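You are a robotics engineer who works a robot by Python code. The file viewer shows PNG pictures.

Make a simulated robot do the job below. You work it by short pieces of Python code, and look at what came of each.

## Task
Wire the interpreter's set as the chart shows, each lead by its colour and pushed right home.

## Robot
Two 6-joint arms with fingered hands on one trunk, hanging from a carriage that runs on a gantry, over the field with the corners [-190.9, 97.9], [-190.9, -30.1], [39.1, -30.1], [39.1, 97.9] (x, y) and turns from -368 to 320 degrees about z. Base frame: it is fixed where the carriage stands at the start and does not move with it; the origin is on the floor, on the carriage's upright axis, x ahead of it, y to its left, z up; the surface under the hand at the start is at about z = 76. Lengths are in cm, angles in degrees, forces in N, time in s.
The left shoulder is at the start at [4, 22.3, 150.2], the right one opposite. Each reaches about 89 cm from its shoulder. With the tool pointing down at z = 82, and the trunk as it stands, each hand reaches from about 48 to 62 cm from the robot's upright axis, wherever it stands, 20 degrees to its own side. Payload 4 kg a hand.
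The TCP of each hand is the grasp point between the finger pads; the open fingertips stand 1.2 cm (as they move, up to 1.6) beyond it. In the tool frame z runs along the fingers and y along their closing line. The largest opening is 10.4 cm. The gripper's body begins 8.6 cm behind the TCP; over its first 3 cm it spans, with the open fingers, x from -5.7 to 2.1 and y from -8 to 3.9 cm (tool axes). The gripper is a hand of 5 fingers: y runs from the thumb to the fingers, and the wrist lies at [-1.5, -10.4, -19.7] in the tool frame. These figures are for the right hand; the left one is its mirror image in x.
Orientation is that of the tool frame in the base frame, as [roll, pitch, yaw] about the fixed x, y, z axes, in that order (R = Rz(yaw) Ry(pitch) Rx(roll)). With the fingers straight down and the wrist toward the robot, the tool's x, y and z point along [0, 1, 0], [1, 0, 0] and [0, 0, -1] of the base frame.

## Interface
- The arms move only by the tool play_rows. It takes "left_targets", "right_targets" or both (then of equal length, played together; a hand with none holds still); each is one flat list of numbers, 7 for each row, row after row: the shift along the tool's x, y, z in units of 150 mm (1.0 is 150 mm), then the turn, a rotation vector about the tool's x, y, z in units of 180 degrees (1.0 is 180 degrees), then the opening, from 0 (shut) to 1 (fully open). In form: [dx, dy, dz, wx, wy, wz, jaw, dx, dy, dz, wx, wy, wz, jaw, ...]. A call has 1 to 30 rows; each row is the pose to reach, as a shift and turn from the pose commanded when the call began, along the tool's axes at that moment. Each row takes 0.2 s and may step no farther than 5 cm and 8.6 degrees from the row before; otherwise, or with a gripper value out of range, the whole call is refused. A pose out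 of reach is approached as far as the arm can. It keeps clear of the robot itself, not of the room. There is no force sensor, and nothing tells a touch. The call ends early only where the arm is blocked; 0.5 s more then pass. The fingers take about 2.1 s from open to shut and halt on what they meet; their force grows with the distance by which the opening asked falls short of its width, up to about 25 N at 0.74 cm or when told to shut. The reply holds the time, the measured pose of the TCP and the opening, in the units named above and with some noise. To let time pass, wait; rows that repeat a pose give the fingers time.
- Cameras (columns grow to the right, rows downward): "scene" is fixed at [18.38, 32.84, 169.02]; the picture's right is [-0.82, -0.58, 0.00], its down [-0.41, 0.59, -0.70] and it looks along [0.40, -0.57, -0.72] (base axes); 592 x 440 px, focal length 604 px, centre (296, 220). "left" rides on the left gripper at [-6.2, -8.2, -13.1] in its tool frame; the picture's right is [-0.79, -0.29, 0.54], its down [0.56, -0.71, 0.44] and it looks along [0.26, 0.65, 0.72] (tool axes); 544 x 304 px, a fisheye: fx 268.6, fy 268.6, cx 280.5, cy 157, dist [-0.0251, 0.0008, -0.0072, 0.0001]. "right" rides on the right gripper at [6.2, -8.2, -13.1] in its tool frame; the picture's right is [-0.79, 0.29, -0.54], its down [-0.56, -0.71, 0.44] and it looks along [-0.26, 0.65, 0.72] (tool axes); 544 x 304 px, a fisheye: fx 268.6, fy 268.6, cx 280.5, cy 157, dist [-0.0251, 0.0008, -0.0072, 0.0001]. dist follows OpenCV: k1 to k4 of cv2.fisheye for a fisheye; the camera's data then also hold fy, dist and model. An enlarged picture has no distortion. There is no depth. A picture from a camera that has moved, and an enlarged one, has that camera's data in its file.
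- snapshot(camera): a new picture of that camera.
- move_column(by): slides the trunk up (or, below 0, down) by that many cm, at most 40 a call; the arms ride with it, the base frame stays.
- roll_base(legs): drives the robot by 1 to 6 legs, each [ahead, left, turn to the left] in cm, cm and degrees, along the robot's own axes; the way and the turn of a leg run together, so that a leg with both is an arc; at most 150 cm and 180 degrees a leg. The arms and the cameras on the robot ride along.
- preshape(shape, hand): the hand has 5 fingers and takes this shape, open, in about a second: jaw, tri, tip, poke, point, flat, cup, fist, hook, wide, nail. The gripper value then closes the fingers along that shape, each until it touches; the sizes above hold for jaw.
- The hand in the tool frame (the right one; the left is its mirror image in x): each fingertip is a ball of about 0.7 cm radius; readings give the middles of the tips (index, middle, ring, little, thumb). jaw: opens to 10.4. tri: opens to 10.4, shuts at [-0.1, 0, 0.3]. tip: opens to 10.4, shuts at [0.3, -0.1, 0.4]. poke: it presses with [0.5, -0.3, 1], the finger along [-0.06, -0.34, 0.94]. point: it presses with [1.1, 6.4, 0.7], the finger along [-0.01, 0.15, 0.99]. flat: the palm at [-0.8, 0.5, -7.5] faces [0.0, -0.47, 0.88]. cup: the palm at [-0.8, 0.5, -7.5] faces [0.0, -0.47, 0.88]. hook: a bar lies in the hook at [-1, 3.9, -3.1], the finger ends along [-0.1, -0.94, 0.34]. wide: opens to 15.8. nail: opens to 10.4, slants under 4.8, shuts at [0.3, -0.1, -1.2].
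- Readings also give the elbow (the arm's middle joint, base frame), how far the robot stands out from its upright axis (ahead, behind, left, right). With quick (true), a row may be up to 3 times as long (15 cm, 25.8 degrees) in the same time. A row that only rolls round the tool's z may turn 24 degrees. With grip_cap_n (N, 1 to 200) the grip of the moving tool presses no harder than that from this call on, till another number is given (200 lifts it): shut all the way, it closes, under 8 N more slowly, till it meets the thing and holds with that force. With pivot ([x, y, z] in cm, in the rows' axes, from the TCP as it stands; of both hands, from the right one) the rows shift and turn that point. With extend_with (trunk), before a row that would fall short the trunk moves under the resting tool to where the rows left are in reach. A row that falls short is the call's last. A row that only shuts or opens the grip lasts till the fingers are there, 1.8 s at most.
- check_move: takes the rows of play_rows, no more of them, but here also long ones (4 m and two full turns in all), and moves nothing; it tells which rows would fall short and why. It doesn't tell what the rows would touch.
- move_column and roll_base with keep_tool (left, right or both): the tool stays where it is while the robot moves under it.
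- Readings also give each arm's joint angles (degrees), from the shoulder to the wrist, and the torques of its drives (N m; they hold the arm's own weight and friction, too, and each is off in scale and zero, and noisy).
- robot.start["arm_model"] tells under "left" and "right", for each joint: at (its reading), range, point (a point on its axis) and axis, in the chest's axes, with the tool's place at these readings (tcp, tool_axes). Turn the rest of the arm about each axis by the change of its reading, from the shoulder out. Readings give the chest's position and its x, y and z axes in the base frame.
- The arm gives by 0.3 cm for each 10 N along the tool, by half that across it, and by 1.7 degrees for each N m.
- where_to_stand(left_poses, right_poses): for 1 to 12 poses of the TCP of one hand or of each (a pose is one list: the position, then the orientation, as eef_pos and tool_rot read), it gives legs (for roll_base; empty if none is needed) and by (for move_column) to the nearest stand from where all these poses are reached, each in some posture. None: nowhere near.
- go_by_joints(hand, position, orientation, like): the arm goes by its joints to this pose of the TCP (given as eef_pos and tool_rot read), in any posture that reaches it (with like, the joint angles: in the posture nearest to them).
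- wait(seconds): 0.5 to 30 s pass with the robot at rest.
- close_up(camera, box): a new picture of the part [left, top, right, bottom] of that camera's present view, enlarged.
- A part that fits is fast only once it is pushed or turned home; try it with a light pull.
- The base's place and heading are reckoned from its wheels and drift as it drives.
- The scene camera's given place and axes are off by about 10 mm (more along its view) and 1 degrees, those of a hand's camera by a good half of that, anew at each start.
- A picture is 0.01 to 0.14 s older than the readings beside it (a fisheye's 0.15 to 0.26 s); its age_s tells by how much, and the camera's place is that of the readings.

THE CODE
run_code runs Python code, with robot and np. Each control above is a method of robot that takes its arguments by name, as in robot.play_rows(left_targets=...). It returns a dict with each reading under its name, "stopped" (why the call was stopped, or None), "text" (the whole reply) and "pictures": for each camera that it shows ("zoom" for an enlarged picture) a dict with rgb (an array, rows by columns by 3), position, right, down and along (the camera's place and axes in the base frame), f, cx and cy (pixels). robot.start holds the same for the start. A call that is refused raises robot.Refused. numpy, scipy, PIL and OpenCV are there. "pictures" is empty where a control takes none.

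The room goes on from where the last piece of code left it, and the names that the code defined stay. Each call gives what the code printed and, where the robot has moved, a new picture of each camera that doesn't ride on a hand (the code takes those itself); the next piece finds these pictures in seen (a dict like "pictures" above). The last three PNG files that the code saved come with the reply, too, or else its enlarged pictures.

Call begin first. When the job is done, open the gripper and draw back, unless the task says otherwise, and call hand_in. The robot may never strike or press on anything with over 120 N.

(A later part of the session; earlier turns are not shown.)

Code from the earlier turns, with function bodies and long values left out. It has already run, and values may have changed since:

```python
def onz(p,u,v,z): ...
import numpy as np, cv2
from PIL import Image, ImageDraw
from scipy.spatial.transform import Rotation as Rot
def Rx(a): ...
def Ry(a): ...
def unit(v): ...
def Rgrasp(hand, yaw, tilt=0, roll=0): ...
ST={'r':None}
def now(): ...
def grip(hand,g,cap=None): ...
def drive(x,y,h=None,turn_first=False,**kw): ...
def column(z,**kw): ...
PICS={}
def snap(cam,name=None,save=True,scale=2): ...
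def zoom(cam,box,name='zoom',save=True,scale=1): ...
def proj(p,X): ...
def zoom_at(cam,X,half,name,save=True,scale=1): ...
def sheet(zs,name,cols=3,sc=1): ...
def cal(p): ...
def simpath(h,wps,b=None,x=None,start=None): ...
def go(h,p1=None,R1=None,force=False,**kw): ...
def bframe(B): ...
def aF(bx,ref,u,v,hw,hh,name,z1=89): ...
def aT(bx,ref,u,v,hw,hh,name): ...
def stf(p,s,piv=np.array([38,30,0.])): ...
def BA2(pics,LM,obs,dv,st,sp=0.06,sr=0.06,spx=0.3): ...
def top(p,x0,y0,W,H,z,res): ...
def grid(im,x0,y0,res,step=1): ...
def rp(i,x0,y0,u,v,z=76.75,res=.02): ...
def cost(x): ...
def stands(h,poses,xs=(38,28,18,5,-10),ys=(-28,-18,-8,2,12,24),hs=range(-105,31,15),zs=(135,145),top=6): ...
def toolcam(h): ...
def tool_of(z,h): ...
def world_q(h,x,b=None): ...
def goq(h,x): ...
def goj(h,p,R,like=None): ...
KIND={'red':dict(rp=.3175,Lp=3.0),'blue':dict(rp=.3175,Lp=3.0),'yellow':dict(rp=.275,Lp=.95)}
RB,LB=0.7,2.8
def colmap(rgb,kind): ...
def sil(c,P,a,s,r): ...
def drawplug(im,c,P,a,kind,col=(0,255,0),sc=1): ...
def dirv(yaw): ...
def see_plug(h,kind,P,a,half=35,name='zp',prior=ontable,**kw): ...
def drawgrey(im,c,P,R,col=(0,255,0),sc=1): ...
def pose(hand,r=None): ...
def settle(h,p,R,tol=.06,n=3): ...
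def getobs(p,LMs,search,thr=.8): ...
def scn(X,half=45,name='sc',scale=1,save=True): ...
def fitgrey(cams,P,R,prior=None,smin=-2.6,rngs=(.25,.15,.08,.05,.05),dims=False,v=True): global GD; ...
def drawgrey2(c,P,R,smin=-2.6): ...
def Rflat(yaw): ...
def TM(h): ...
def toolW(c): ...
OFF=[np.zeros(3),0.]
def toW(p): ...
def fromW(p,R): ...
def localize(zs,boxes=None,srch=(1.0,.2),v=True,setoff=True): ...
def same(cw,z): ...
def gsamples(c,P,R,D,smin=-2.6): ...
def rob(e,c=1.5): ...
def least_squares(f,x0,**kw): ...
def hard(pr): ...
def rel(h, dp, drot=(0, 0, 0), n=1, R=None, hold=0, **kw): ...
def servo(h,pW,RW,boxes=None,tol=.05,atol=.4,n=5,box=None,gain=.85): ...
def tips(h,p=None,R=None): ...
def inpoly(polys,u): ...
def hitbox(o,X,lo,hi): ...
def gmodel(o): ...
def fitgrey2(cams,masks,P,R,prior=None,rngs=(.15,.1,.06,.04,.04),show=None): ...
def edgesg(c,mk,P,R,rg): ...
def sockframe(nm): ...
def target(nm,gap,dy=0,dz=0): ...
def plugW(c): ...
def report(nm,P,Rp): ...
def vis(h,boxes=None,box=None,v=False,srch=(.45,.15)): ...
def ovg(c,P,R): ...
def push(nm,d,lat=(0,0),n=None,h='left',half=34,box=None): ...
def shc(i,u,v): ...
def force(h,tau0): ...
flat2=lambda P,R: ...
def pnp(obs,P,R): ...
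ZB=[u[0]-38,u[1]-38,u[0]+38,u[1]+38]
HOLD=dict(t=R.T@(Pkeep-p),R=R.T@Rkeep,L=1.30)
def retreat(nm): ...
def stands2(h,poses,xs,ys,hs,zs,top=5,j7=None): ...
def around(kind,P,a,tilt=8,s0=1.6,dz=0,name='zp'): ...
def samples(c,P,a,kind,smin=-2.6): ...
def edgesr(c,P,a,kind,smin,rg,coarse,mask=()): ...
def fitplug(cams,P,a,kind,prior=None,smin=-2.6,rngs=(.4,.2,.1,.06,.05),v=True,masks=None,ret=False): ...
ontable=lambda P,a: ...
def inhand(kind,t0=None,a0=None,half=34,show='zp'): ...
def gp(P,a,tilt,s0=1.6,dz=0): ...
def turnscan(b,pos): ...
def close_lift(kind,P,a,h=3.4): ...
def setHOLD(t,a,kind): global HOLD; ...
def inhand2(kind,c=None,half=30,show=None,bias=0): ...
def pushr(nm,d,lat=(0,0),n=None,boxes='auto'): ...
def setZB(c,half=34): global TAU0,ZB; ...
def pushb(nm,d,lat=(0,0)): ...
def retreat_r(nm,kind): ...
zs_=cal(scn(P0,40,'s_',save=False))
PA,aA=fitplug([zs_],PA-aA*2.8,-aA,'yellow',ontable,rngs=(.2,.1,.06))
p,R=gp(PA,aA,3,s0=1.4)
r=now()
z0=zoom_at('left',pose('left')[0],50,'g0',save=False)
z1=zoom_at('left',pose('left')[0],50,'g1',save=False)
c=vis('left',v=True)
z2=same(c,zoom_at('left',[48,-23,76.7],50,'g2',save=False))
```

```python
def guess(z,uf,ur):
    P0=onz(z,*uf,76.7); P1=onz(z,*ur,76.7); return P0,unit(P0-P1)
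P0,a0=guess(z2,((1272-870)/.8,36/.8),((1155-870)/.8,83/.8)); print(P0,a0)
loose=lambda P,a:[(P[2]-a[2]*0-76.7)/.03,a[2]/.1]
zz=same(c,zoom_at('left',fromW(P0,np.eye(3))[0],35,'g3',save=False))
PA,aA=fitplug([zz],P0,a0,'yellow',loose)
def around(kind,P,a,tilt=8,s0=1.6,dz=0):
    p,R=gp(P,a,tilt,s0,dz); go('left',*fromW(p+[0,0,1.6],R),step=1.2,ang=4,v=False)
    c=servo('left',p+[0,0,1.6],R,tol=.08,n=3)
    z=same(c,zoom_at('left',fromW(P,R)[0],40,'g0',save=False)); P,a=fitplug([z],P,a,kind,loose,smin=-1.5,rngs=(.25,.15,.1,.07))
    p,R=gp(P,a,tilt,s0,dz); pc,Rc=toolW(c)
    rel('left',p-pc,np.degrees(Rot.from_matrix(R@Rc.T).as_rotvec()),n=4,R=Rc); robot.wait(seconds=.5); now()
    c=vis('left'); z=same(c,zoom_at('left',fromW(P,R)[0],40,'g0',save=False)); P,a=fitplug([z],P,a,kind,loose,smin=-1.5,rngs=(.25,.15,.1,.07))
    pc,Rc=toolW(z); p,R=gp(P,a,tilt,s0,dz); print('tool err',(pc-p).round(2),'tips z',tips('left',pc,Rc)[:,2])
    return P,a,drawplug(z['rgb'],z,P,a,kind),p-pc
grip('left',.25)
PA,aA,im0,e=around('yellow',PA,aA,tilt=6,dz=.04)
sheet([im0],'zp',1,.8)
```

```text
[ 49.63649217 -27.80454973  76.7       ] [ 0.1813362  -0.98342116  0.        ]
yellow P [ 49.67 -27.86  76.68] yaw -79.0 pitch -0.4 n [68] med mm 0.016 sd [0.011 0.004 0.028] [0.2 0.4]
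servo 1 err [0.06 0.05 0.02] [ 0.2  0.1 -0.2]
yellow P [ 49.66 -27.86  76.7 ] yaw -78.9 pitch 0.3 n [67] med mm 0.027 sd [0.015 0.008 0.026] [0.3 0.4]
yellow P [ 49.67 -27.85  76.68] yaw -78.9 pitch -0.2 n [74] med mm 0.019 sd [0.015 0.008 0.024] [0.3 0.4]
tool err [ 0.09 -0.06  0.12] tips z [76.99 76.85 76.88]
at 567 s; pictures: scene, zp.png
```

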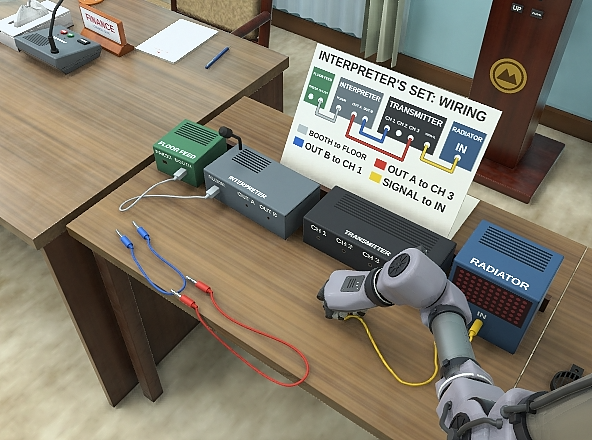

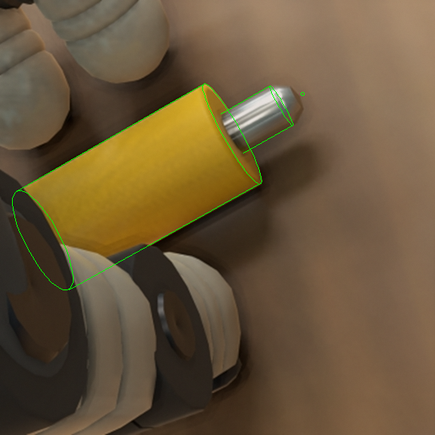

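```python
rel('left',e*[.7,.7,1]); robot.wait(seconds=.5); c=vis('left'); print(tips('left',*toolW(c))[:,2])
def close_lift(kind,P,a,h=3.4):
    r=grip('left',0.); robot.wait(seconds=1.); r=now(); print('closed',r['left_finger_gap'],r['left_fingertips'][:2],r['left_fingertips'][4])
    c=vis('left'); z=same(c,zoom_at('left',fromW(P+a*(KIND[kind]['Lp']/2-.5),np.eye(3))[0],34,'g1',save=False)); p,R=toolW(z)
    P1,a1=fitplug([z],P,a,kind,loose,smin=-.75); t1,al=R.T@(P1-p),R.T@a1; print('  on table, in tool',t1.round(2),al.round(3))
    im1=drawplug(z['rgb'],z,P1,a1,kind); setHOLD(t1,al,kind)
    rel('left',[0,0,h],n=6); robot.wait(seconds=1.); r=now(); print('lifted',r['left_finger_gap'],r['left_fingertips'][:2],r['left_fingertips'][4])
    t,al,im2=inhand2(kind,half=34); setHOLD(t,al,kind); sheet([im1,im2],'zp',2,.8)
close_lift('yellow',PA,aA)
```

```text
[76.97 76.84 76.86]
closed 0.84 [[-0.61, 1.12, 0.2], [0.99, 1.07, 0.25]] [-0.01, -1.21, 0.18]
yellow P [ 49.81 -27.81  76.67] yaw -74.5 pitch -0.4 n [53] med mm 0.042 sd [0.017 0.01  0.028] [0.3 0.4]
  on table, in tool [-1.41 -0.    0.67] [-0.99   0.076  0.117]
lifted 0.78 [[-0.59, 1.08, 0.47], [1.02, 1.03, 0.38]] [0.02, -1.17, 0.22]
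yellow P [ 49.72 -27.6   79.52] yaw -74.1 pitch 1.0 n [49] med mm 0.025 sd [0.031 0.017 0.051] [0.4 0.6]
  in tool [-1.35  0.11  0.86] yaw 4.7 tilt 5.3 tip [-2.35  0.19  0.96] ym -0.06
at 574 s; pictures: scene, zp.png
```

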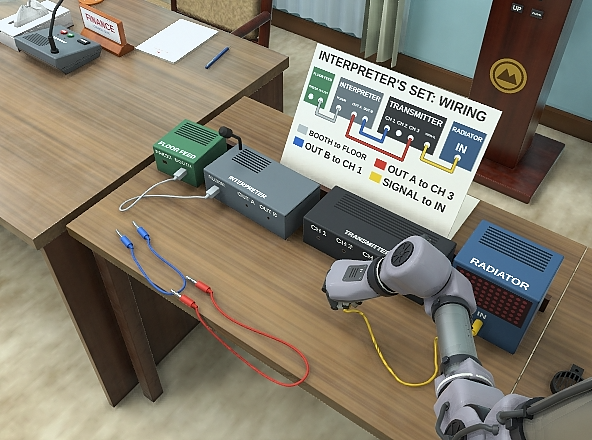

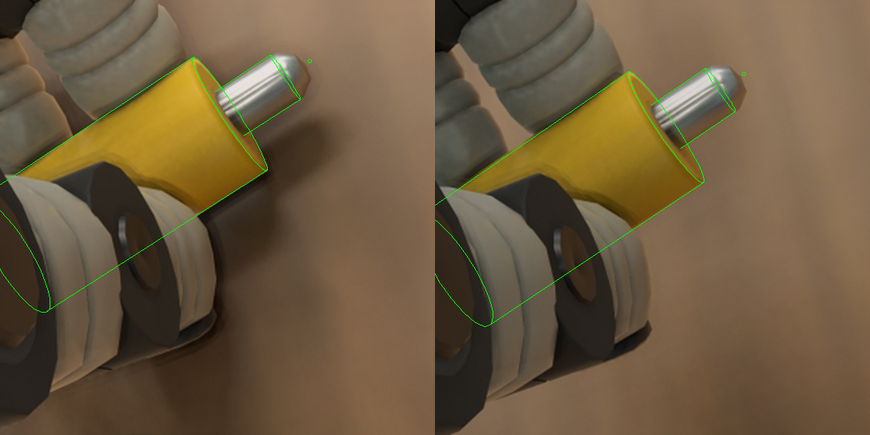

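```python
ROLL=[0.]
def target(nm,gap,dy=0,dz=0):
    X,Rs=sockframe(nm); Pp=X+Rs@[-(gap+HOLD['L']),dy,dz]; Rt=Rs@Rx(ROLL[0])@HOLD['R'].T; return Pp-Rt@HOLD['t'],Rt
def camat(p,R): return (p+R@TM('left')[0]).round(1)
ROLL[0]=-18
pt,Rt=target('signal',-1); print('home pose',pt.round(1),'camera',camat(pt,Rt),'thumb base',(pt+Rt@[-2.1,-8,-11.6]).round(1),simpath('left',[target('signal',4),(pt,Rt)]))
pt,Rt=target('signal',4); go('left',*fromW(pt+[0,0,.5],Rt),step=1.2,ang=4); robot.wait(seconds=.5)
t,al,im=inhand2('yellow'); setHOLD(t,al,'yellow')
c=servo('left',*target('signal',.4),None,tol=.05)
t,al,im=inhand2('yellow',c)
Pp,Rp=plugW(c); report('signal',Pp,Rp[:,0])
z=snap('left',save=False)
Image.fromarray(np.hstack([im,cv2.resize(z['rgb'],(973,544))])).resize((1213,435)).save('zp.png')
```

```text
home pose [ 42.7 -34.5  80.7] camera [ 38.1 -38.3  96.7] thumb base [ 38.7 -34.8  94.3] (True, array([ 10.26791317,  13.79434963,  78.11626338,   0.63394082,
       -73.31374528,  60.21424542]))
left at [42.89, -29.62, 81.18] err [ 0.04 -0.07 -0.04] [-0.2 -0.2 -0.1] q [2.4, 19.1, 0.0, 87.1, 5.6, -74.4, 61.7]
yellow P [ 42.54 -30.92  80.48] yaw -90.4 pitch -0.5 n [48] med mm 0.043 sd [0.016 0.011 0.062] [0.4 0.6]
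  in tool [-1.33  0.13  0.93] yaw 4.9 tilt 6.0 tip [-2.32  0.21  1.04] ym -0.05
servo 5 err [-0.06 -0.01  0.01] [ 0.4 -0.2  0.1]
yellow P [ 42.44 -34.44  79.9 ] yaw -87.7 pitch -6.4 n [54] med mm 0.076 sd [0.016 0.009 0.061] [0.3 0.4]
  in tool [-1.28  0.16  1.  ] yaw 9.0 tilt 11.0 tip [-2.25  0.31  1.19] ym -0.12
signal tip in/left/up [-0.4  -0.06 -0.01] yaw 0.1 pitch -0.4
at 583 s; pictures: scene, zp.png
```

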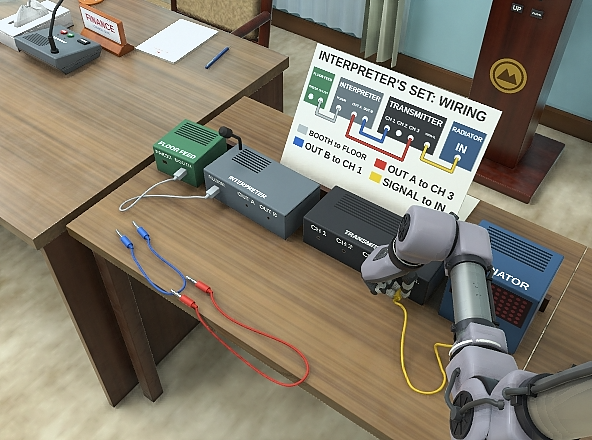

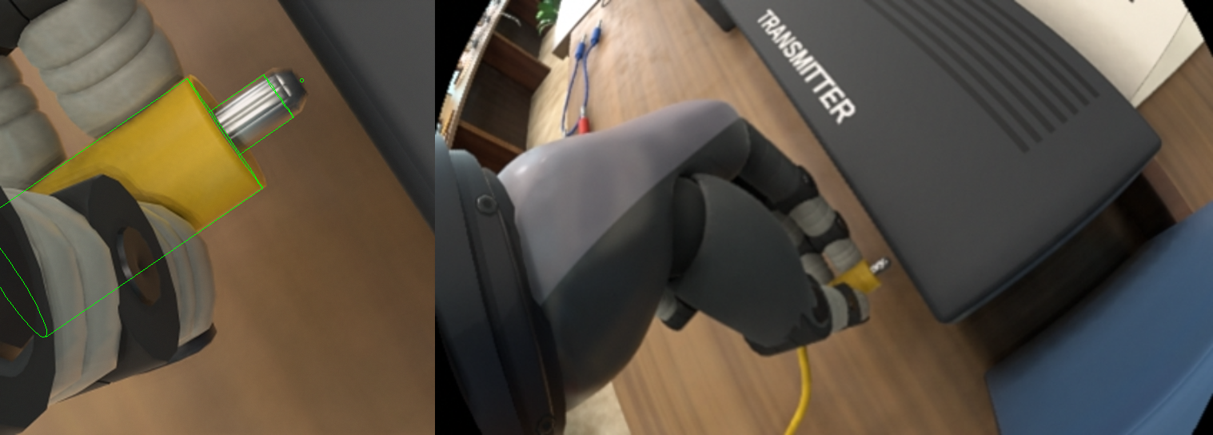

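```python
def inhand2(kind,c=None,half=30,rngs=(.11,.08,.06,.05),pic=None):
    c=c or vis('left'); p,R=toolW(c); Pp,Rp=plugW(c)
    z=same(c,pic or zoom_at('left',fromW(Pp+Rp[:,0]*(KIND[kind]['Lp']/2-.4),R)[0],half,'g3',save=False))
    ft=np.array(ST['r']['left_fingertips']); ym=((ft[0,1]+ft[1,1])/2+ft[4,1])/2
    def pr(P,a):
        t=R.T@(P-p); al=R.T@a; return [(t[1]-al[1]*t[0]/al[0]-ym)/.05]
    P,a=fitplug([z],Pp,Rp[:,0],kind,pr,smin=-.75,rngs=rngs); t,al=R.T@(P-p),R.T@a
    print('  in tool',t.round(2),'yaw %.1f tilt %.1f'%(np.degrees(np.arctan2(al[1],-al[0])),np.degrees(np.arcsin(al[2]))),'tip',(t+al*KIND[kind]['Lp']).round(2),'ym',round(ym,2))
    return t,al,drawplug(z['rgb'],z,P,a,kind)
t,al,im=inhand2('yellow',c)
zs_=cal(scn(Pp,22,'s_',save=False))
sheet([im,drawplug(zs_['rgb'],zs_,Pp,Rp[:,0],'yellow')],'zp',2)
```

```text
yellow P [ 42.44 -34.44  79.89] yaw -87.7 pitch -6.5 n [54] med mm 0.078 sd [0.016 0.009 0.061] [0.3 0.4]
  in tool [-1.28  0.16  1.  ] yaw 9.0 tilt 11.1 tip [-2.25  0.31  1.19] ym -0.12
at 583 s; pictures: zp.png
```

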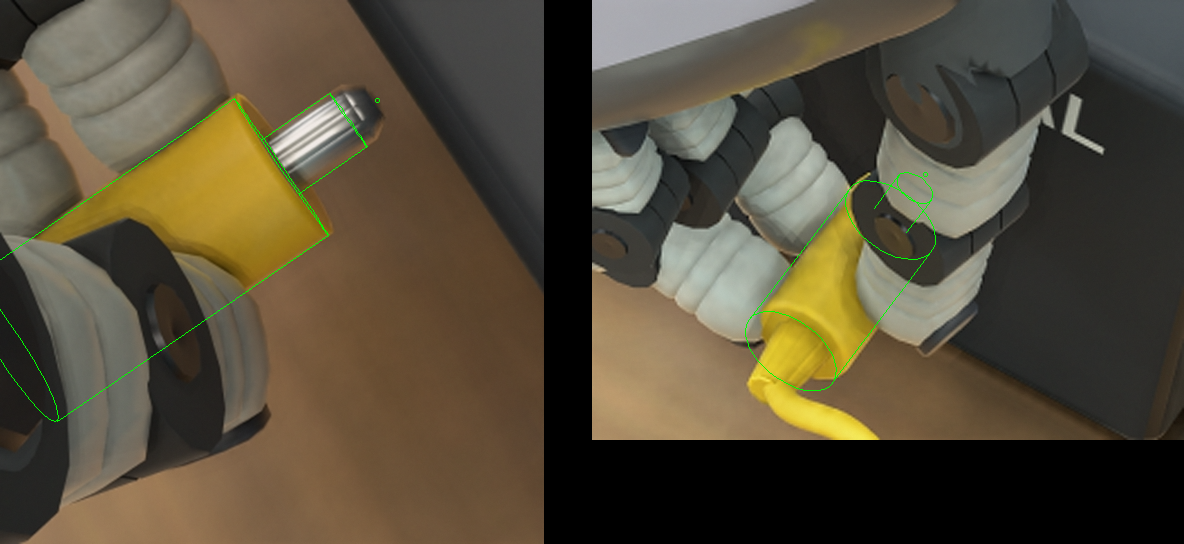

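```python
zo=same(c,PICS['g3']); p,R=toolW(c)
m_own=[[(243,88),(262,92),(282,132),(268,138)],[(300,178),(312,174),(340,225),(330,232)],[(0,0),(230,0),(228,92),(100,190),(0,260)],[(0,230),(140,215),(250,290),(280,460),(0,544)]]
m_sc=[[(262,170),(300,60),(480,60),(400,360),(285,335),(266,290)],[(60,100),(240,100),(262,205),(200,262),(160,345),(60,345)]]
P1,a1=fitplug([zo,zs_],Pp+[0,0,.15],Rp[:,0],'yellow',None,smin=[-.75,-2.7],masks=[m_own,m_sc],rngs=(.25,.15,.1,.06,.05))
t,al=R.T@(P1-p),R.T@a1; print(t.round(2),al.round(3)); report('signal',P1,a1)
sheet([drawplug(zo['rgb'],zo,P1,a1,'yellow'),drawplug(zs_['rgb'],zs_,P1,a1,'yellow')],'zp',2)
```

```text
yellow P [ 42.39 -34.47  80.1 ] yaw -87.4 pitch -7.0 n [54, 22] med mm 0.081 sd [0.007 0.005 0.022] [0.2 0.4]
[-1.34  0.05  0.83] [-0.967  0.162  0.198]
signal tip in/left/up [-0.42 -0.05 -0.01] yaw 2.7 pitch -7.0
at 583 s; pictures: zp.png
```

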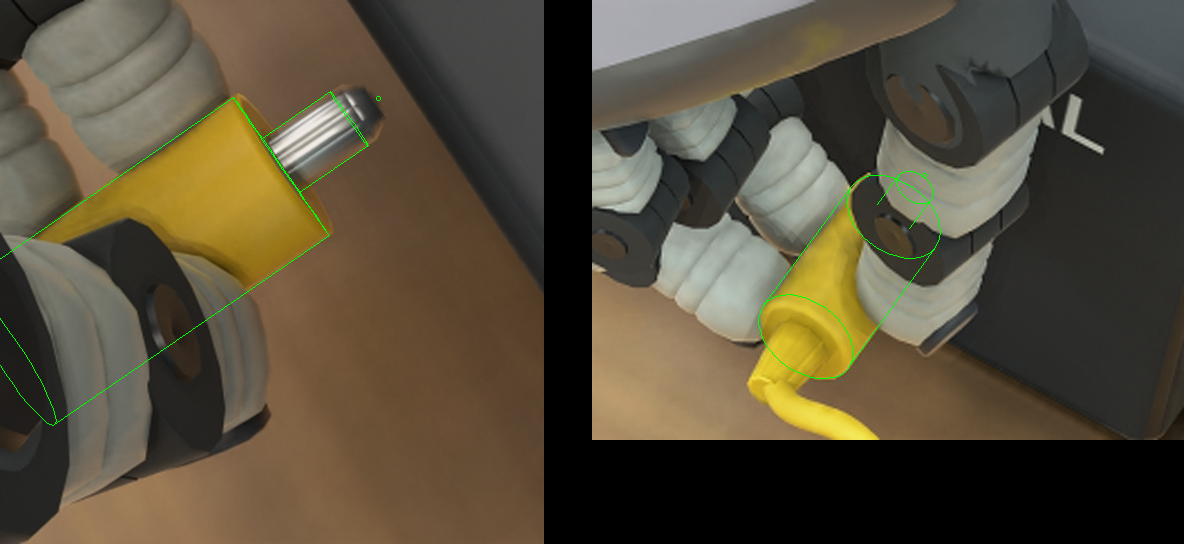

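```python
def crop(im,x0,y0,w,h,s,gain=1):
    return np.clip(cv2.resize(im[y0:y0+h,x0:x0+w],None,fx=s,fy=s,interpolation=cv2.INTER_CUBIC).astype(float)*gain,0,255).astype(np.uint8)
sheet([crop(zo['rgb'],200,70,200,200,3,1.35),crop(zs_['rgb'],130,160,200,240,3,1.1)],'zp',2)
```

```text
at 583 s; pictures: zp.png
```

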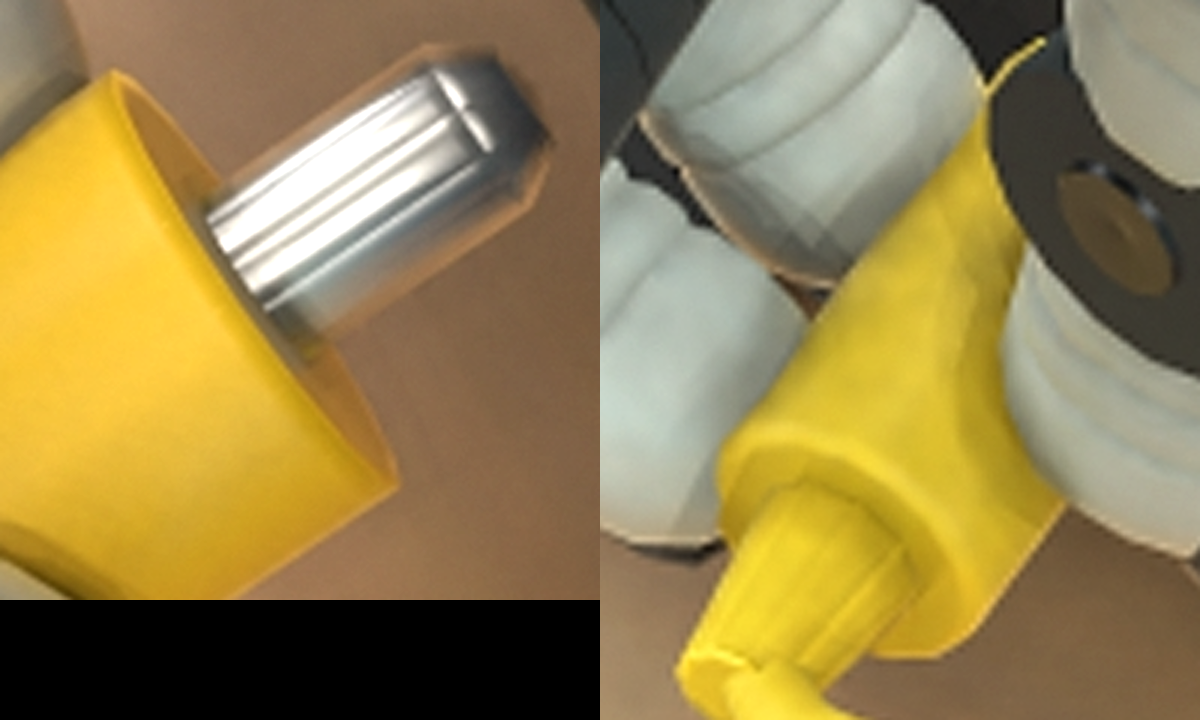

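```python
def clickfit(items,P,a,kind,cams,smins,masks):
    P=np.array(P,float)
    for it in range(3):
        E=[[e for e in edgesr(c,P,a,kind,s_,.08,False,mk) if samples(c,P,a,kind,s_)[e[0]][2]=='b'] for c,s_,mk in zip(cams,smins,masks)]
        e1=unit(np.cross(a,[.01,.02,1])); e2=np.cross(a,e1)
        def un(x): return P+x[:3],unit(a+x[3]*e1+x[4]*e2)
        def f(x):
            Pn,an=un(x); out=[]
            for c,s,r,arc,pts in items:
                _,v,w=sil(c,Pn,an,s,RB); tt=np.radians(np.arange(-100,101,.5)); px=c['f']/((Pn-c['position'])@c['along'])
                if r==0: out+=list((proj(c,Pn+an*s)[0]-pts[0])/px/.03); continue
                U=proj(c,Pn+an*s+r*(np.outer(np.cos(tt),v*arc)+np.outer(np.sin(tt),w)))
                for q in pts:
                    i=np.clip(np.argmin(np.linalg.norm(U-q,axis=1)),1,len(U)-2); d=unit(U[i+1]-U[i-1]); out.append(((q-U[i])@[-d[1],d[0]])/px/.02)
            for c,ee,s_ in zip(cams,E,smins):
                S_=samples(c,Pn,an,kind,s_); out+=list(rob([(proj(c,S_[e[0]][0])[0]-e[1])@e[2]/.02 for e in ee]))
            return np.array(out)
        s=least_squares(f,np.zeros(5),diff_step=None,x_scale=.01); P,a=un(s.x)
    print('res',s.fun[:22].round(1)); return P,a
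o=lambda L:[np.array([(u+.5)/3-.5+200,(v+.5)/3-.5+70]) for u,v in L]; s_=lambda L:[np.array([(u-600+.5)/3-.5+130,(v+.5)/3-.5+160]) for u,v in L]
items=[(zo,0,.69,1,o([(130,130),(165,205),(220,285),(290,385),(350,455)])),(zo,0,.69,-1,o([(170,115),(215,178),(345,365),(380,425)])),
       (zs_,-2.8,.68,1,s_([(790,432),(860,455),(930,520),(970,590)])),(zs_,-2.8,.69,-1,s_([(935,657),(880,657),(718,510)])),(zs_,0,.69,1,s_([(1000,73),(1042,38)]))]
P1,a1=clickfit(items,Pp+[0,0,.1],Rp[:,0],'yellow',[zo,zs_],[-.75,-2.7],[m_own,m_sc])
t,al=R.T@(P1-p),R.T@a1; print(t.round(2),al.round(3)); report('signal',P1,a1)
sheet([drawplug(zo['rgb'],zo,P1,a1,'yellow'),drawplug(zs_['rgb'],zs_,P1,a1,'yellow')],'zp',2)
```

```text
res [-0.5  0.3 -0.2  0.2  0.2 -0.4  0.5  0.3  0.1 -0.3 -0.3  1.5  0.9 -0.5
 -0.6 -2.1 -0.5  0.6  0.5 -0.3  0.6 -0.3]
[-1.42 -0.02  0.71] [-0.991  0.094  0.092]
signal tip in/left/up [-0.35 -0.12  0.27] yaw 0.8 pitch 0.1
at 583 s; pictures: zp.png
```

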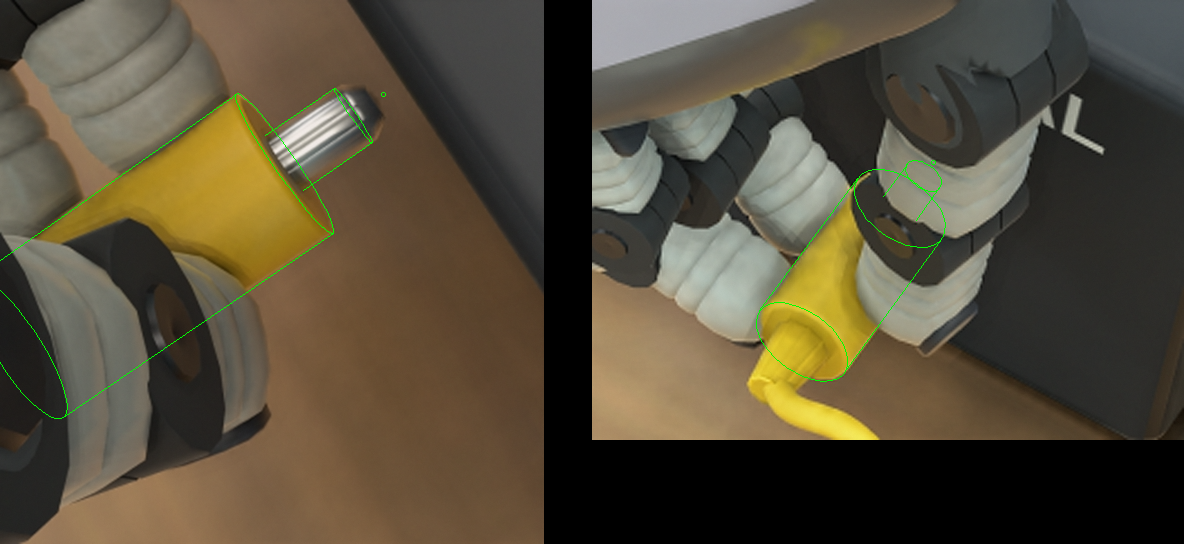

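```python
setHOLD(t,al,'yellow'); HOLD['L']=.97
c=servo('left',*target('signal',.35),None,tol=.04)
Pp,Rp=plugW(c); tip,_=report('signal',Pp,Rp[:,0]); setZB(c); ims=[]
im,tip=pushr('signal',.27,(-tip[1]*.7,-tip[2]*.7)); TAU0=np.array(ST['r']['left_joint torques'])
im,tip=pushr('signal',.3,(-tip[1]*.7,-tip[2]*.7)); ims.append(im)
im,tip=pushr('signal',.3); ims.append(im)
im,tip=pushr('signal',.3); ims.append(im)
sheet(ims,'zp',3,.8)
```

```text
servo 1 err [-0.    0.04 -0.  ] [-0.1 -0.2  0.3]
signal tip in/left/up [-0.38  0.01  0.  ] yaw 0.3 pitch 0.1 
signal cmd 0.27 tip in/left/up [-0.12 -0.05  0.01] ang [0.3 0.1] F [-0.9 -0.3  0.6] gap 0.79
signal cmd 0.3 tip in/left/up [0.19 0.06 0.01] ang [0.3 0.1] F [ 0.  -1.9 -0.4] gap 0.8
signal cmd 0.3 tip in/left/up [ 0.34  0.12 -0.05] ang [0.3 0. ] F [ 1.2 -4.2 -1.2] gap 0.8
signal cmd 0.3 tip in/left/up [ 0.49  0.09 -0.06] ang [ 0.4 -0.1] F [ 0.5 -6.4 -1.6] gap 0.8
at 589 s; pictures: scene, zp.png
```

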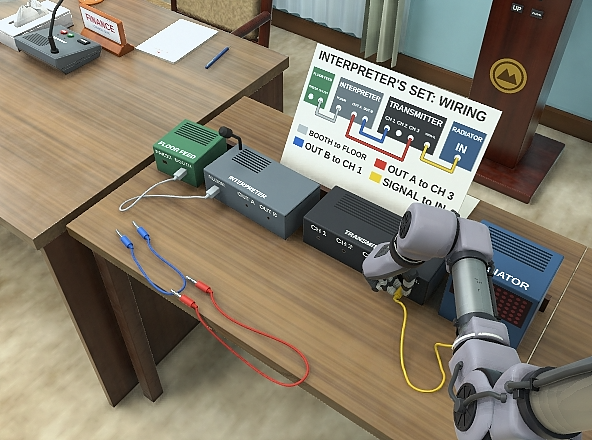

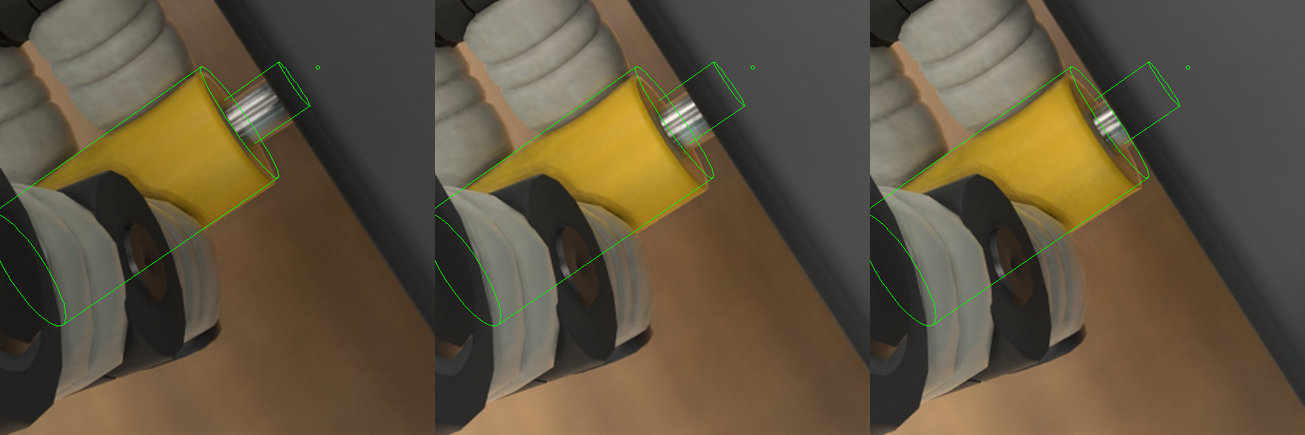

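```python
ims=[]
im,tip=pushr('signal',.25,(-.08,.05)); ims.append(im)
im,tip=pushr('signal',.25); ims.append(im)
im,tip=pushr('signal',.25); 
zs_=cal(scn(Pp,22,'s_',save=False)); X,Rs=sockframe('signal')
sheet(ims[1:]+[im,drawplug(zs_['rgb'],zs_,X,Rs[:,0],'yellow')],'zp',3,.8)
```

```text
signal cmd 0.25 tip in/left/up [ 0.58  0.07 -0.06] ang [ 0.3 -0.2] F [ 1.  -9.5 -2.3] gap 0.79
signal cmd 0.25 tip in/left/up [ 0.69  0.1  -0.02] ang [ 0.3 -0.4] F [  2.  -12.8  -2.7] gap 0.79
signal cmd 0.25 tip in/left/up [0.88 0.07 0.02] ang [ 0.5 -0.3] F [  1.4 -14.   -1.9] gap 0.79
at 592 s; pictures: scene, zp.png
```

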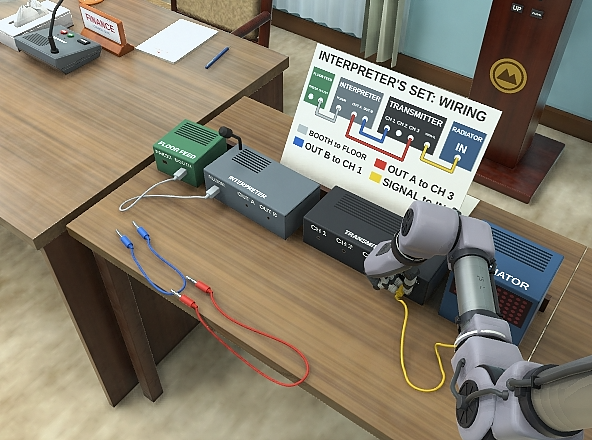

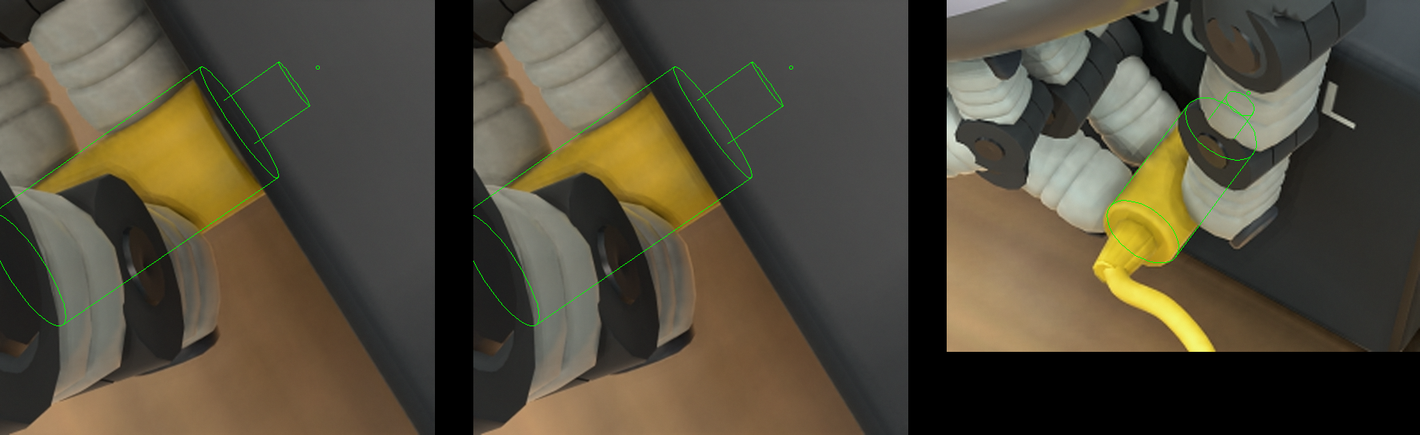

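```python
def regrip(nm,back,unload):
    X,Rs=sockframe(nm); rel('left',Rs@[-unload,0,0],n=3); robot.wait(seconds=.5)
    grip('left',.21); robot.wait(seconds=.5); c=vis('left'); p0,R0=toolW(c)
    zs_=cal(scn(X,22,'s_',save=False))
    return c,p0,R0,zs_
c,p0,R0,zs_=regrip('signal',.4,.7)
Pp,Rp=plugW(c); report('signal',Pp,Rp[:,0])
zo=same(c,zoom('left',ZB,'g3',save=False))
insock=lambda X,Rs:(lambda P,a:np.r_[(Rs.T@(P-X))[1:]/.03,(Rs.T@a)[1:]/.03])
P1,a1=fitplug([zo,zs_],X-Rs[:,0]*.25,Rs[:,0],'yellow',insock(X,Rs),smin=[-2.7,-2.7],rngs=(.25,.15,.1,.06)); report('signal',P1,a1)
sheet([drawplug(zo['rgb'],zo,P1,a1,'yellow'),drawplug(zs_['rgb'],zs_,P1,a1,'yellow')],'zp',2,.9)
```

```text
signal tip in/left/up [ 0.74 -0.15  0.1 ] yaw 0.5 pitch 0.2 
yellow P [ 42.43 -35.51  80.12] yaw -86.7 pitch -6.0 n [67, 90] med mm 0.078 sd [0.004 0.004 0.009] [0.1 0.3]
signal tip in/left/up [0.59 0.   0.04] yaw 3.3 pitch -6.0
at 595 s; pictures: scene, zp.png
```

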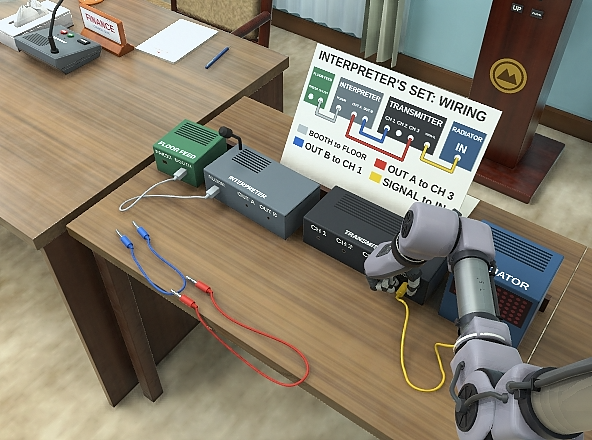

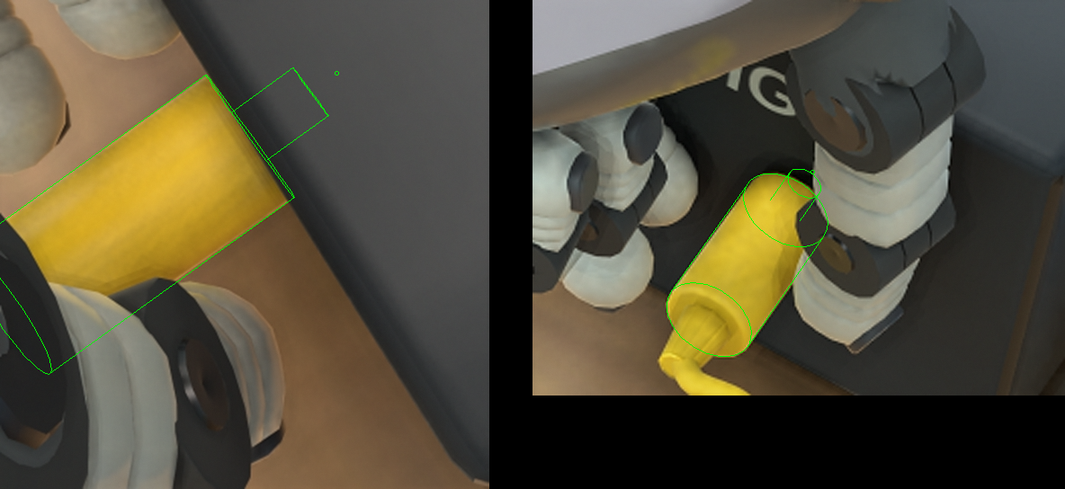

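```python
def retake(nm,kind,depth,tilt=10,s0=1.68):
    global TAU0
    a=np.array([-np.cos(np.radians(tilt)),0,np.sin(np.radians(tilt))]); L=HOLD['L']; setHOLD(np.array([0,-.05,.3])+a*s0,a,kind); HOLD['L']=L
    c=servo('left',*target(nm,-depth),None,tol=.06,n=4)
    r=grip('left',0.); robot.wait(seconds=1); r=now(); print(r['left_finger_gap'],r['left_fingertips'][:2],r['left_fingertips'][4]); setZB(c)
retake('signal','yellow',.65)
ims=[]
for d in (.4,.3,.25,.2):
    im,tip=pushr('signal',d); ims.append(im)
    if tip[0]>1.05: break
zs_=cal(scn(X,22,'s_',save=False))
sheet(ims[-2:]+[drawplug(zs_['rgb'],zs_,X,Rs[:,0],'yellow')],'zp',3,.8)
```

```text
servo 2 err [ 0.02 -0.04 -0.03] [-0.2  0.1 -0.3]
0.86 [[-0.56, 1.07, 0.29], [0.97, 0.94, 0.35]] [-0.02, -1.22, 0.19]
signal cmd 0.4 tip in/left/up [0.75 0.04 0.  ] ang [-0.3 -0. ] F [ 0.6 -6.2 -0.6] gap 0.84
signal cmd 0.3 tip in/left/up [ 0.81  0.04 -0.03] ang [-0.3 -0.3] F [  0.2 -11.2  -1.5] gap 0.84
signal cmd 0.25 tip in/left/up [ 1.    0.04 -0.08] ang [-0.3 -0.3] F [  2.4 -13.7  -2.8] gap 0.83
signal cmd 0.2 tip in/left/up [ 1.05  0.07 -0.13] ang [-0.3 -0.4] F [  3.9 -17.5  -4.4] gap 0.83
at 606 s; pictures: scene, zp.png
```

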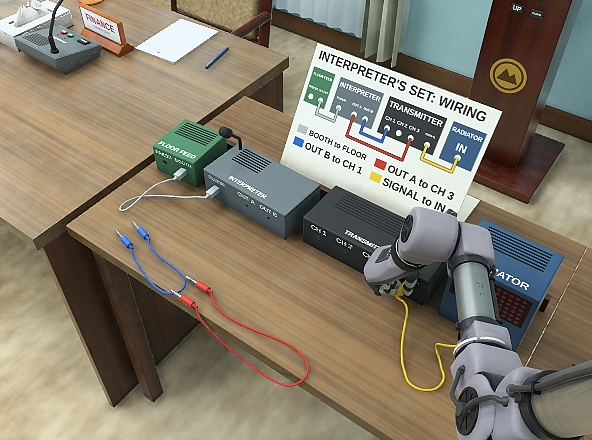

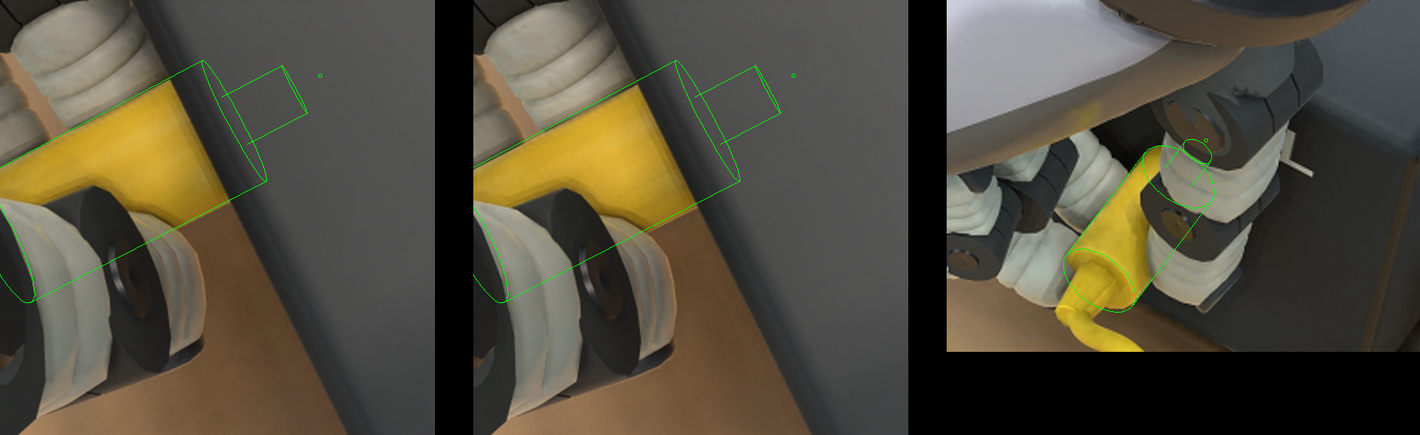

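```python
for d in (-1.05,.9,-.5): im,tip=pushr('signal',d)
grip('left',.28)
i3=retreat_r('signal','yellow')
zs_=cal(scn(X,22,'s_',save=False))
sheet([i3,drawplug(zs_['rgb'],zs_,X,Rs[:,0],'yellow')],'zp',2,.8)
```

```text
signal cmd -1.05 tip in/left/up [ 0.85 -0.03  0.03] ang [-0.4  0.2] F [-0.8 -0.2  1.3] gap 0.83
signal cmd 0.9 tip in/left/up [ 1.02  0.05 -0.1 ] ang [-0.4 -0.4] F [  3.3 -15.1  -3.4] gap 0.76
signal cmd -0.5 tip in/left/up [ 0.94  0.02 -0.05] ang [-0.4  0. ] F [ 0.6 -6.6 -0.3] gap 0.76
loc n [5, 6] med px 0.06 tool W [ 42.73 -27.67  85.76] W-base [-0.09  0.09 -0.05] [ 0.04 -0.02 -0.07]
yellow P [ 42.5  -35.91  79.95] yaw -90.1 pitch 0.3 n [104] med mm 0.053 sd [0.004 0.005 0.018] [0.1 0.4]
gap to face -0.025
at 617 s; pictures: scene, zp.png
```

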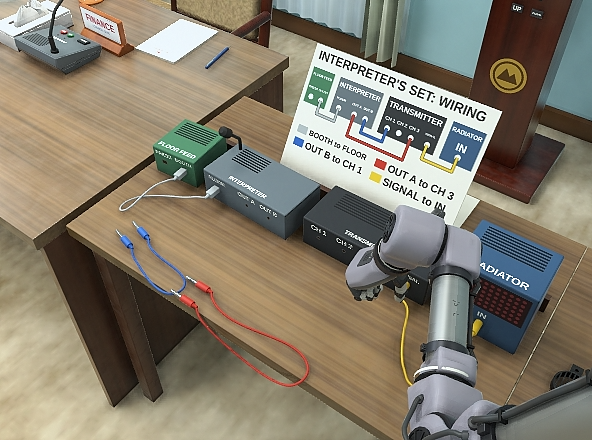

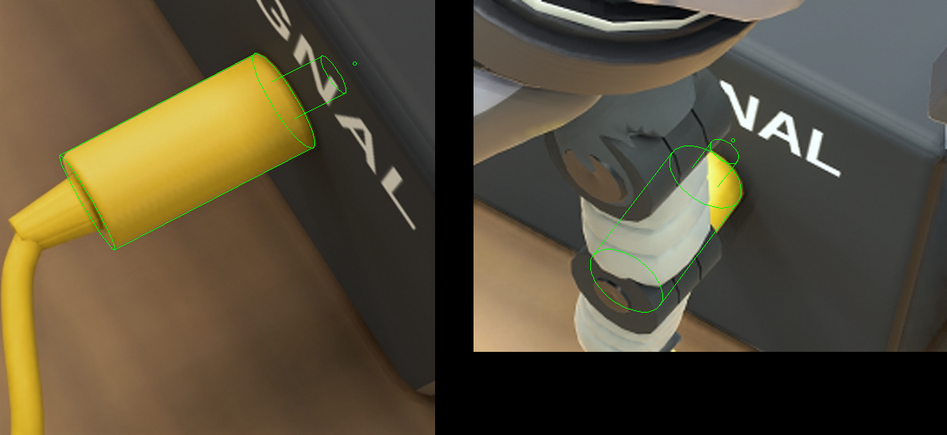

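```python
go('left',[46,-22,89],Rgrasp('left',-90,8)); column(152)
drive(16,-28,-33)
goj('left',[74.8,-10.5,94],Rgrasp('left',0,7),like=[10,9,70,-26,-95,125])
column(143); grip('left',.25)
KIND['red']['Lp']=KIND['blue']['Lp']=2.97
OFF[0]=np.zeros(3);OFF[1]=0.
z=cal(zoom_at('left',[77,-11.5,76.7],45,'g3',save=False))
Pr,ar=fitplug([z],[76.36,-10.45,76.7],dirv(0),'red',ontable,rngs=(.7,.4,.2,.1,.06),smin=-2.7)
zs_=cal(scn([75,-12,76.7],35,'s_',save=False))
sheet([drawplug(z['rgb'],z,Pr,ar,'red'),zs_],'zp',2,.9)
```

```text
left at [45.7, -21.97, 89.02] err [-0.17  0.02  0.05] [ 0.2 -0.   0. ] q [-15.2, 29.5, 0.0, 107.9, -5.7, -73.3, 79.2]
base (-15.26, -9.42, -62.8, 152.03)
base (16.89, -27.31, -33.4, 152.11)
left [74.68, -10.57, 93.91] [7.4, 9.8, 0.0, 71.1, -24.7, -93.5, 125.4]
base (16.89, -27.31, -33.4, 143.13)
red P [ 76.35 -10.49  76.69] yaw -0.6 pitch -0.0 n [158] med mm 0.029 sd [0.004 0.004 0.01 ] [0.1 0.2]
at 629 s; pictures: scene, zp.png
```

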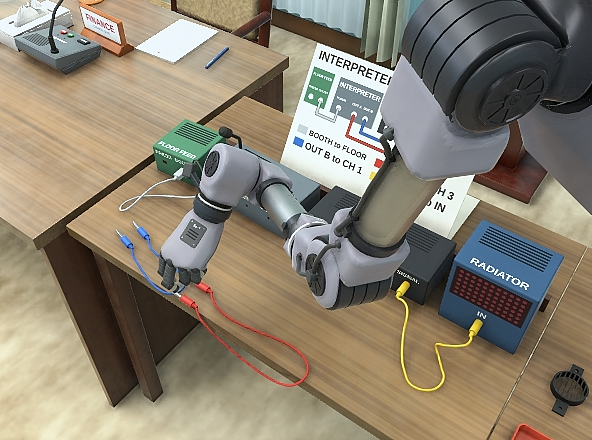

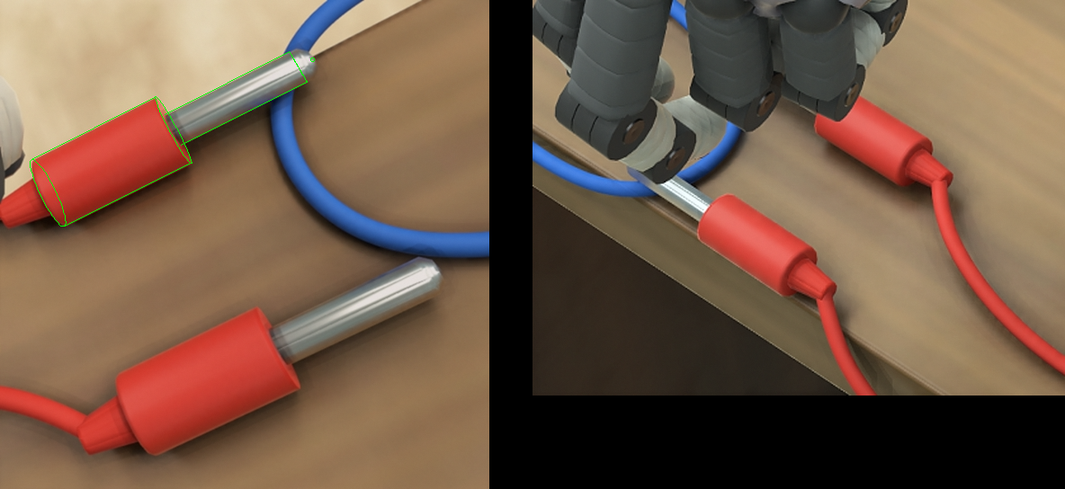

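```python
def gp(P,a,tilt,s0=1.6,dz=0,side=.05,roll=1):
    yaw=np.degrees(np.arctan2(a[1],a[0])); R=Rgrasp('left',yaw,tilt,roll); p=P-dirv(yaw)*(s0+.35*np.sin(np.radians(tilt)))+R[:,1]*side
    p[2]=77.2+dz; return p,R
def around_r(kind,P,a,tilt=6,s0=1.7,dz=0,side=.05):
    p,R=gp(P,a,tilt,s0,dz,side)
    go('left',p+[0,0,1.8],R,step=1.2,ang=4,v=False); robot.wait(seconds=.5)
    for k in range(2):
        z=cal(zoom_at('left',P+a*.5,45,'g0',save=False)); P,a=fitplug([z],P,a,kind,ontable,smin=-1.5,rngs=(.3,.15,.1,.07))
        p,R=gp(P,a,tilt,s0,dz,side); pc,Rc=toolW(z); e=p-pc
        if k==0: e[2]+=1.6
        rel('left',e,np.degrees(Rot.from_matrix(R@Rc.T).as_rotvec()) if k==0 else (0,0,0),n=1+3*k,R=Rc); now()
    z=cal(zoom_at('left',P+a*.5,45,'g0',save=False)); P,a=fitplug([z],P,a,kind,ontable,smin=-1.5,rngs=(.3,.15,.1,.07))
    pc,Rc=toolW(z); p,R=gp(P,a,tilt,s0,dz,side); print('tool err',(pc-p).round(2),'tips z',tips('left',pc,Rc)[:,2])
    return P,a,drawplug(z['rgb'],z,P,a,kind),p-pc
grip('left',.23)
Pr,ar,im0,e=around_r('red',Pr,ar,side=-.08)
sheet([im0],'zp',1,.9)
```

```text
red P [ 76.28 -10.39  76.7 ] yaw -0.6 pitch -0.2 n [106] med mm 0.015 sd [0.004 0.007 0.01 ] [0.1 0.2]
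red P [ 76.36 -10.46  76.7 ] yaw -0.7 pitch -0.2 n [108] med mm 0.012 sd [0.004 0.006 0.01 ] [0.1 0.2]
red P [ 76.28 -10.46  76.7 ] yaw -0.7 pitch -0.1 n [104] med mm 0.012 sd [0.004 0.007 0.01 ] [0.1 0.2]
tool err [ 0.07 -0.12  0.09] tips z [77.03 76.82 76.93]
at 634 s; pictures: scene, zp.png
```

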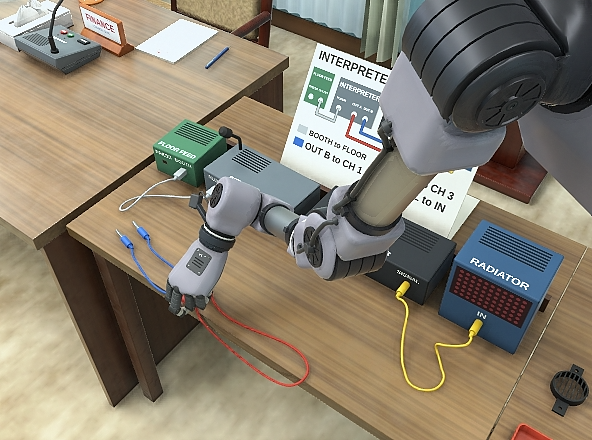

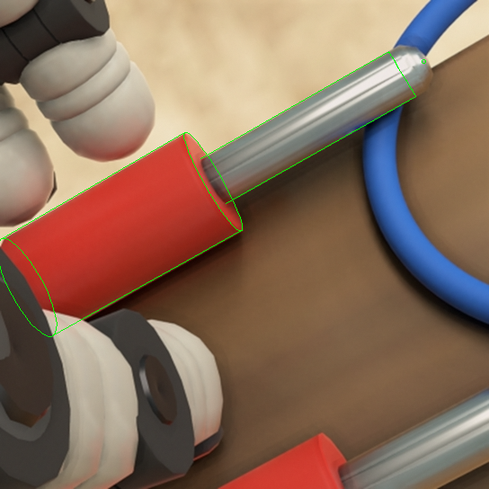

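```python
rel('left',[0,.03,-.17]); now(); print(tips('left')[:,2])
r=grip('left',0.); robot.wait(seconds=1.); r=now(); print('closed',r['left_finger_gap'],r['left_fingertips'][:2],r['left_fingertips'][4])
z=cal(zoom_at('left',Pr+ar*1,42,'g1',save=False)); p,R=toolW(z)
P1,a1=fitplug([z],Pr,ar,'red',loose,smin=-.75); t1,al=R.T@(P1-p),R.T@a1; print('  on table, in tool',t1.round(2),al.round(3)); setHOLD(t1,al,'red')
im1=drawplug(z['rgb'],z,P1,a1,'red')
rel('left',[0,-.8,1.5],n=4); rel('left',[-2,-3,2],n=5); robot.wait(seconds=1); r=now(); print('lifted',r['left_finger_gap'],r['left_fingertips'][:2],r['left_fingertips'][4])
def inhand3(kind,c=None,half=42,sd=.04,rngs=(.2,.11,.08,.06,.05)):
    if c is None: p,R=pose('left'); Pb=p+R@(HOLD['t']+HOLD['R'][:,0]*(HOLD['L']/2-.4)); z=cal(zoom_at('left',Pb,half,'g3',save=False))
    else: Pp,Rp=plugW(c); z=same(c,zoom_at('left',fromW(Pp+Rp[:,0]*(HOLD['L']/2-.4),Rp)[0],half,'g3',save=False))
    p,R=toolW(z); Pp,Rp=plugW(z); t0,a0=HOLD['t'],HOLD['R'][:,0]; q0=t0-a0*t0[0]/a0[0]; los=unit(q0-TM('left')[0])
    def pr(P,a):
        t=R.T@(P-p); al=R.T@a; return [((t-al*t[0]/al[0])-q0)@los/sd]
    P,a=fitplug([z],Pp,Rp[:,0],kind,pr,smin=-.45,rngs=rngs); t,al=R.T@(P-p),R.T@a
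    print('  in tool',t.round(2),'yaw %.1f tilt %.1f'%(np.degrees(np.arctan2(al[1],-al[0])),np.degrees(np.arcsin(al[2]))),'tip',(t+al*HOLD['L']).round(2))
    return t,al,drawplug(z['rgb'],z,P,a,kind),z
t,al,im2,_=inhand3('red')
sheet([im1,im2],'zp',2,.9)
```

```text
[76.9  76.69 76.76]
closed 0.65 [[-0.56, 0.89, 0.36], [0.92, 1.05, 0.35]] [0.0, -1.35, 0.35]
red P [ 75.92 -10.76  76.7 ] yaw 10.6 pitch -7.8 n [47] med mm 0.106 sd [0.018 0.022 0.03 ] [1.1 1.6]
  on table, in tool [-1.38 -0.07  0.59] [-0.953  0.189  0.238]
lifted 0.65 [[-0.56, 0.89, 0.36], [0.92, 1.05, 0.35]] [-0.02, -1.3, 0.18]
red P [ 74.23 -14.46  80.17] yaw 5.5 pitch -13.0 n [99] med mm 0.053 sd [0.014 0.023 0.036] [0.7 1. ]
  in tool [-1.57 -0.21  0.79] yaw 6.0 tilt 19.0 tip [-4.36  0.08  1.76]
at 642 s; pictures: scene, zp.png
```

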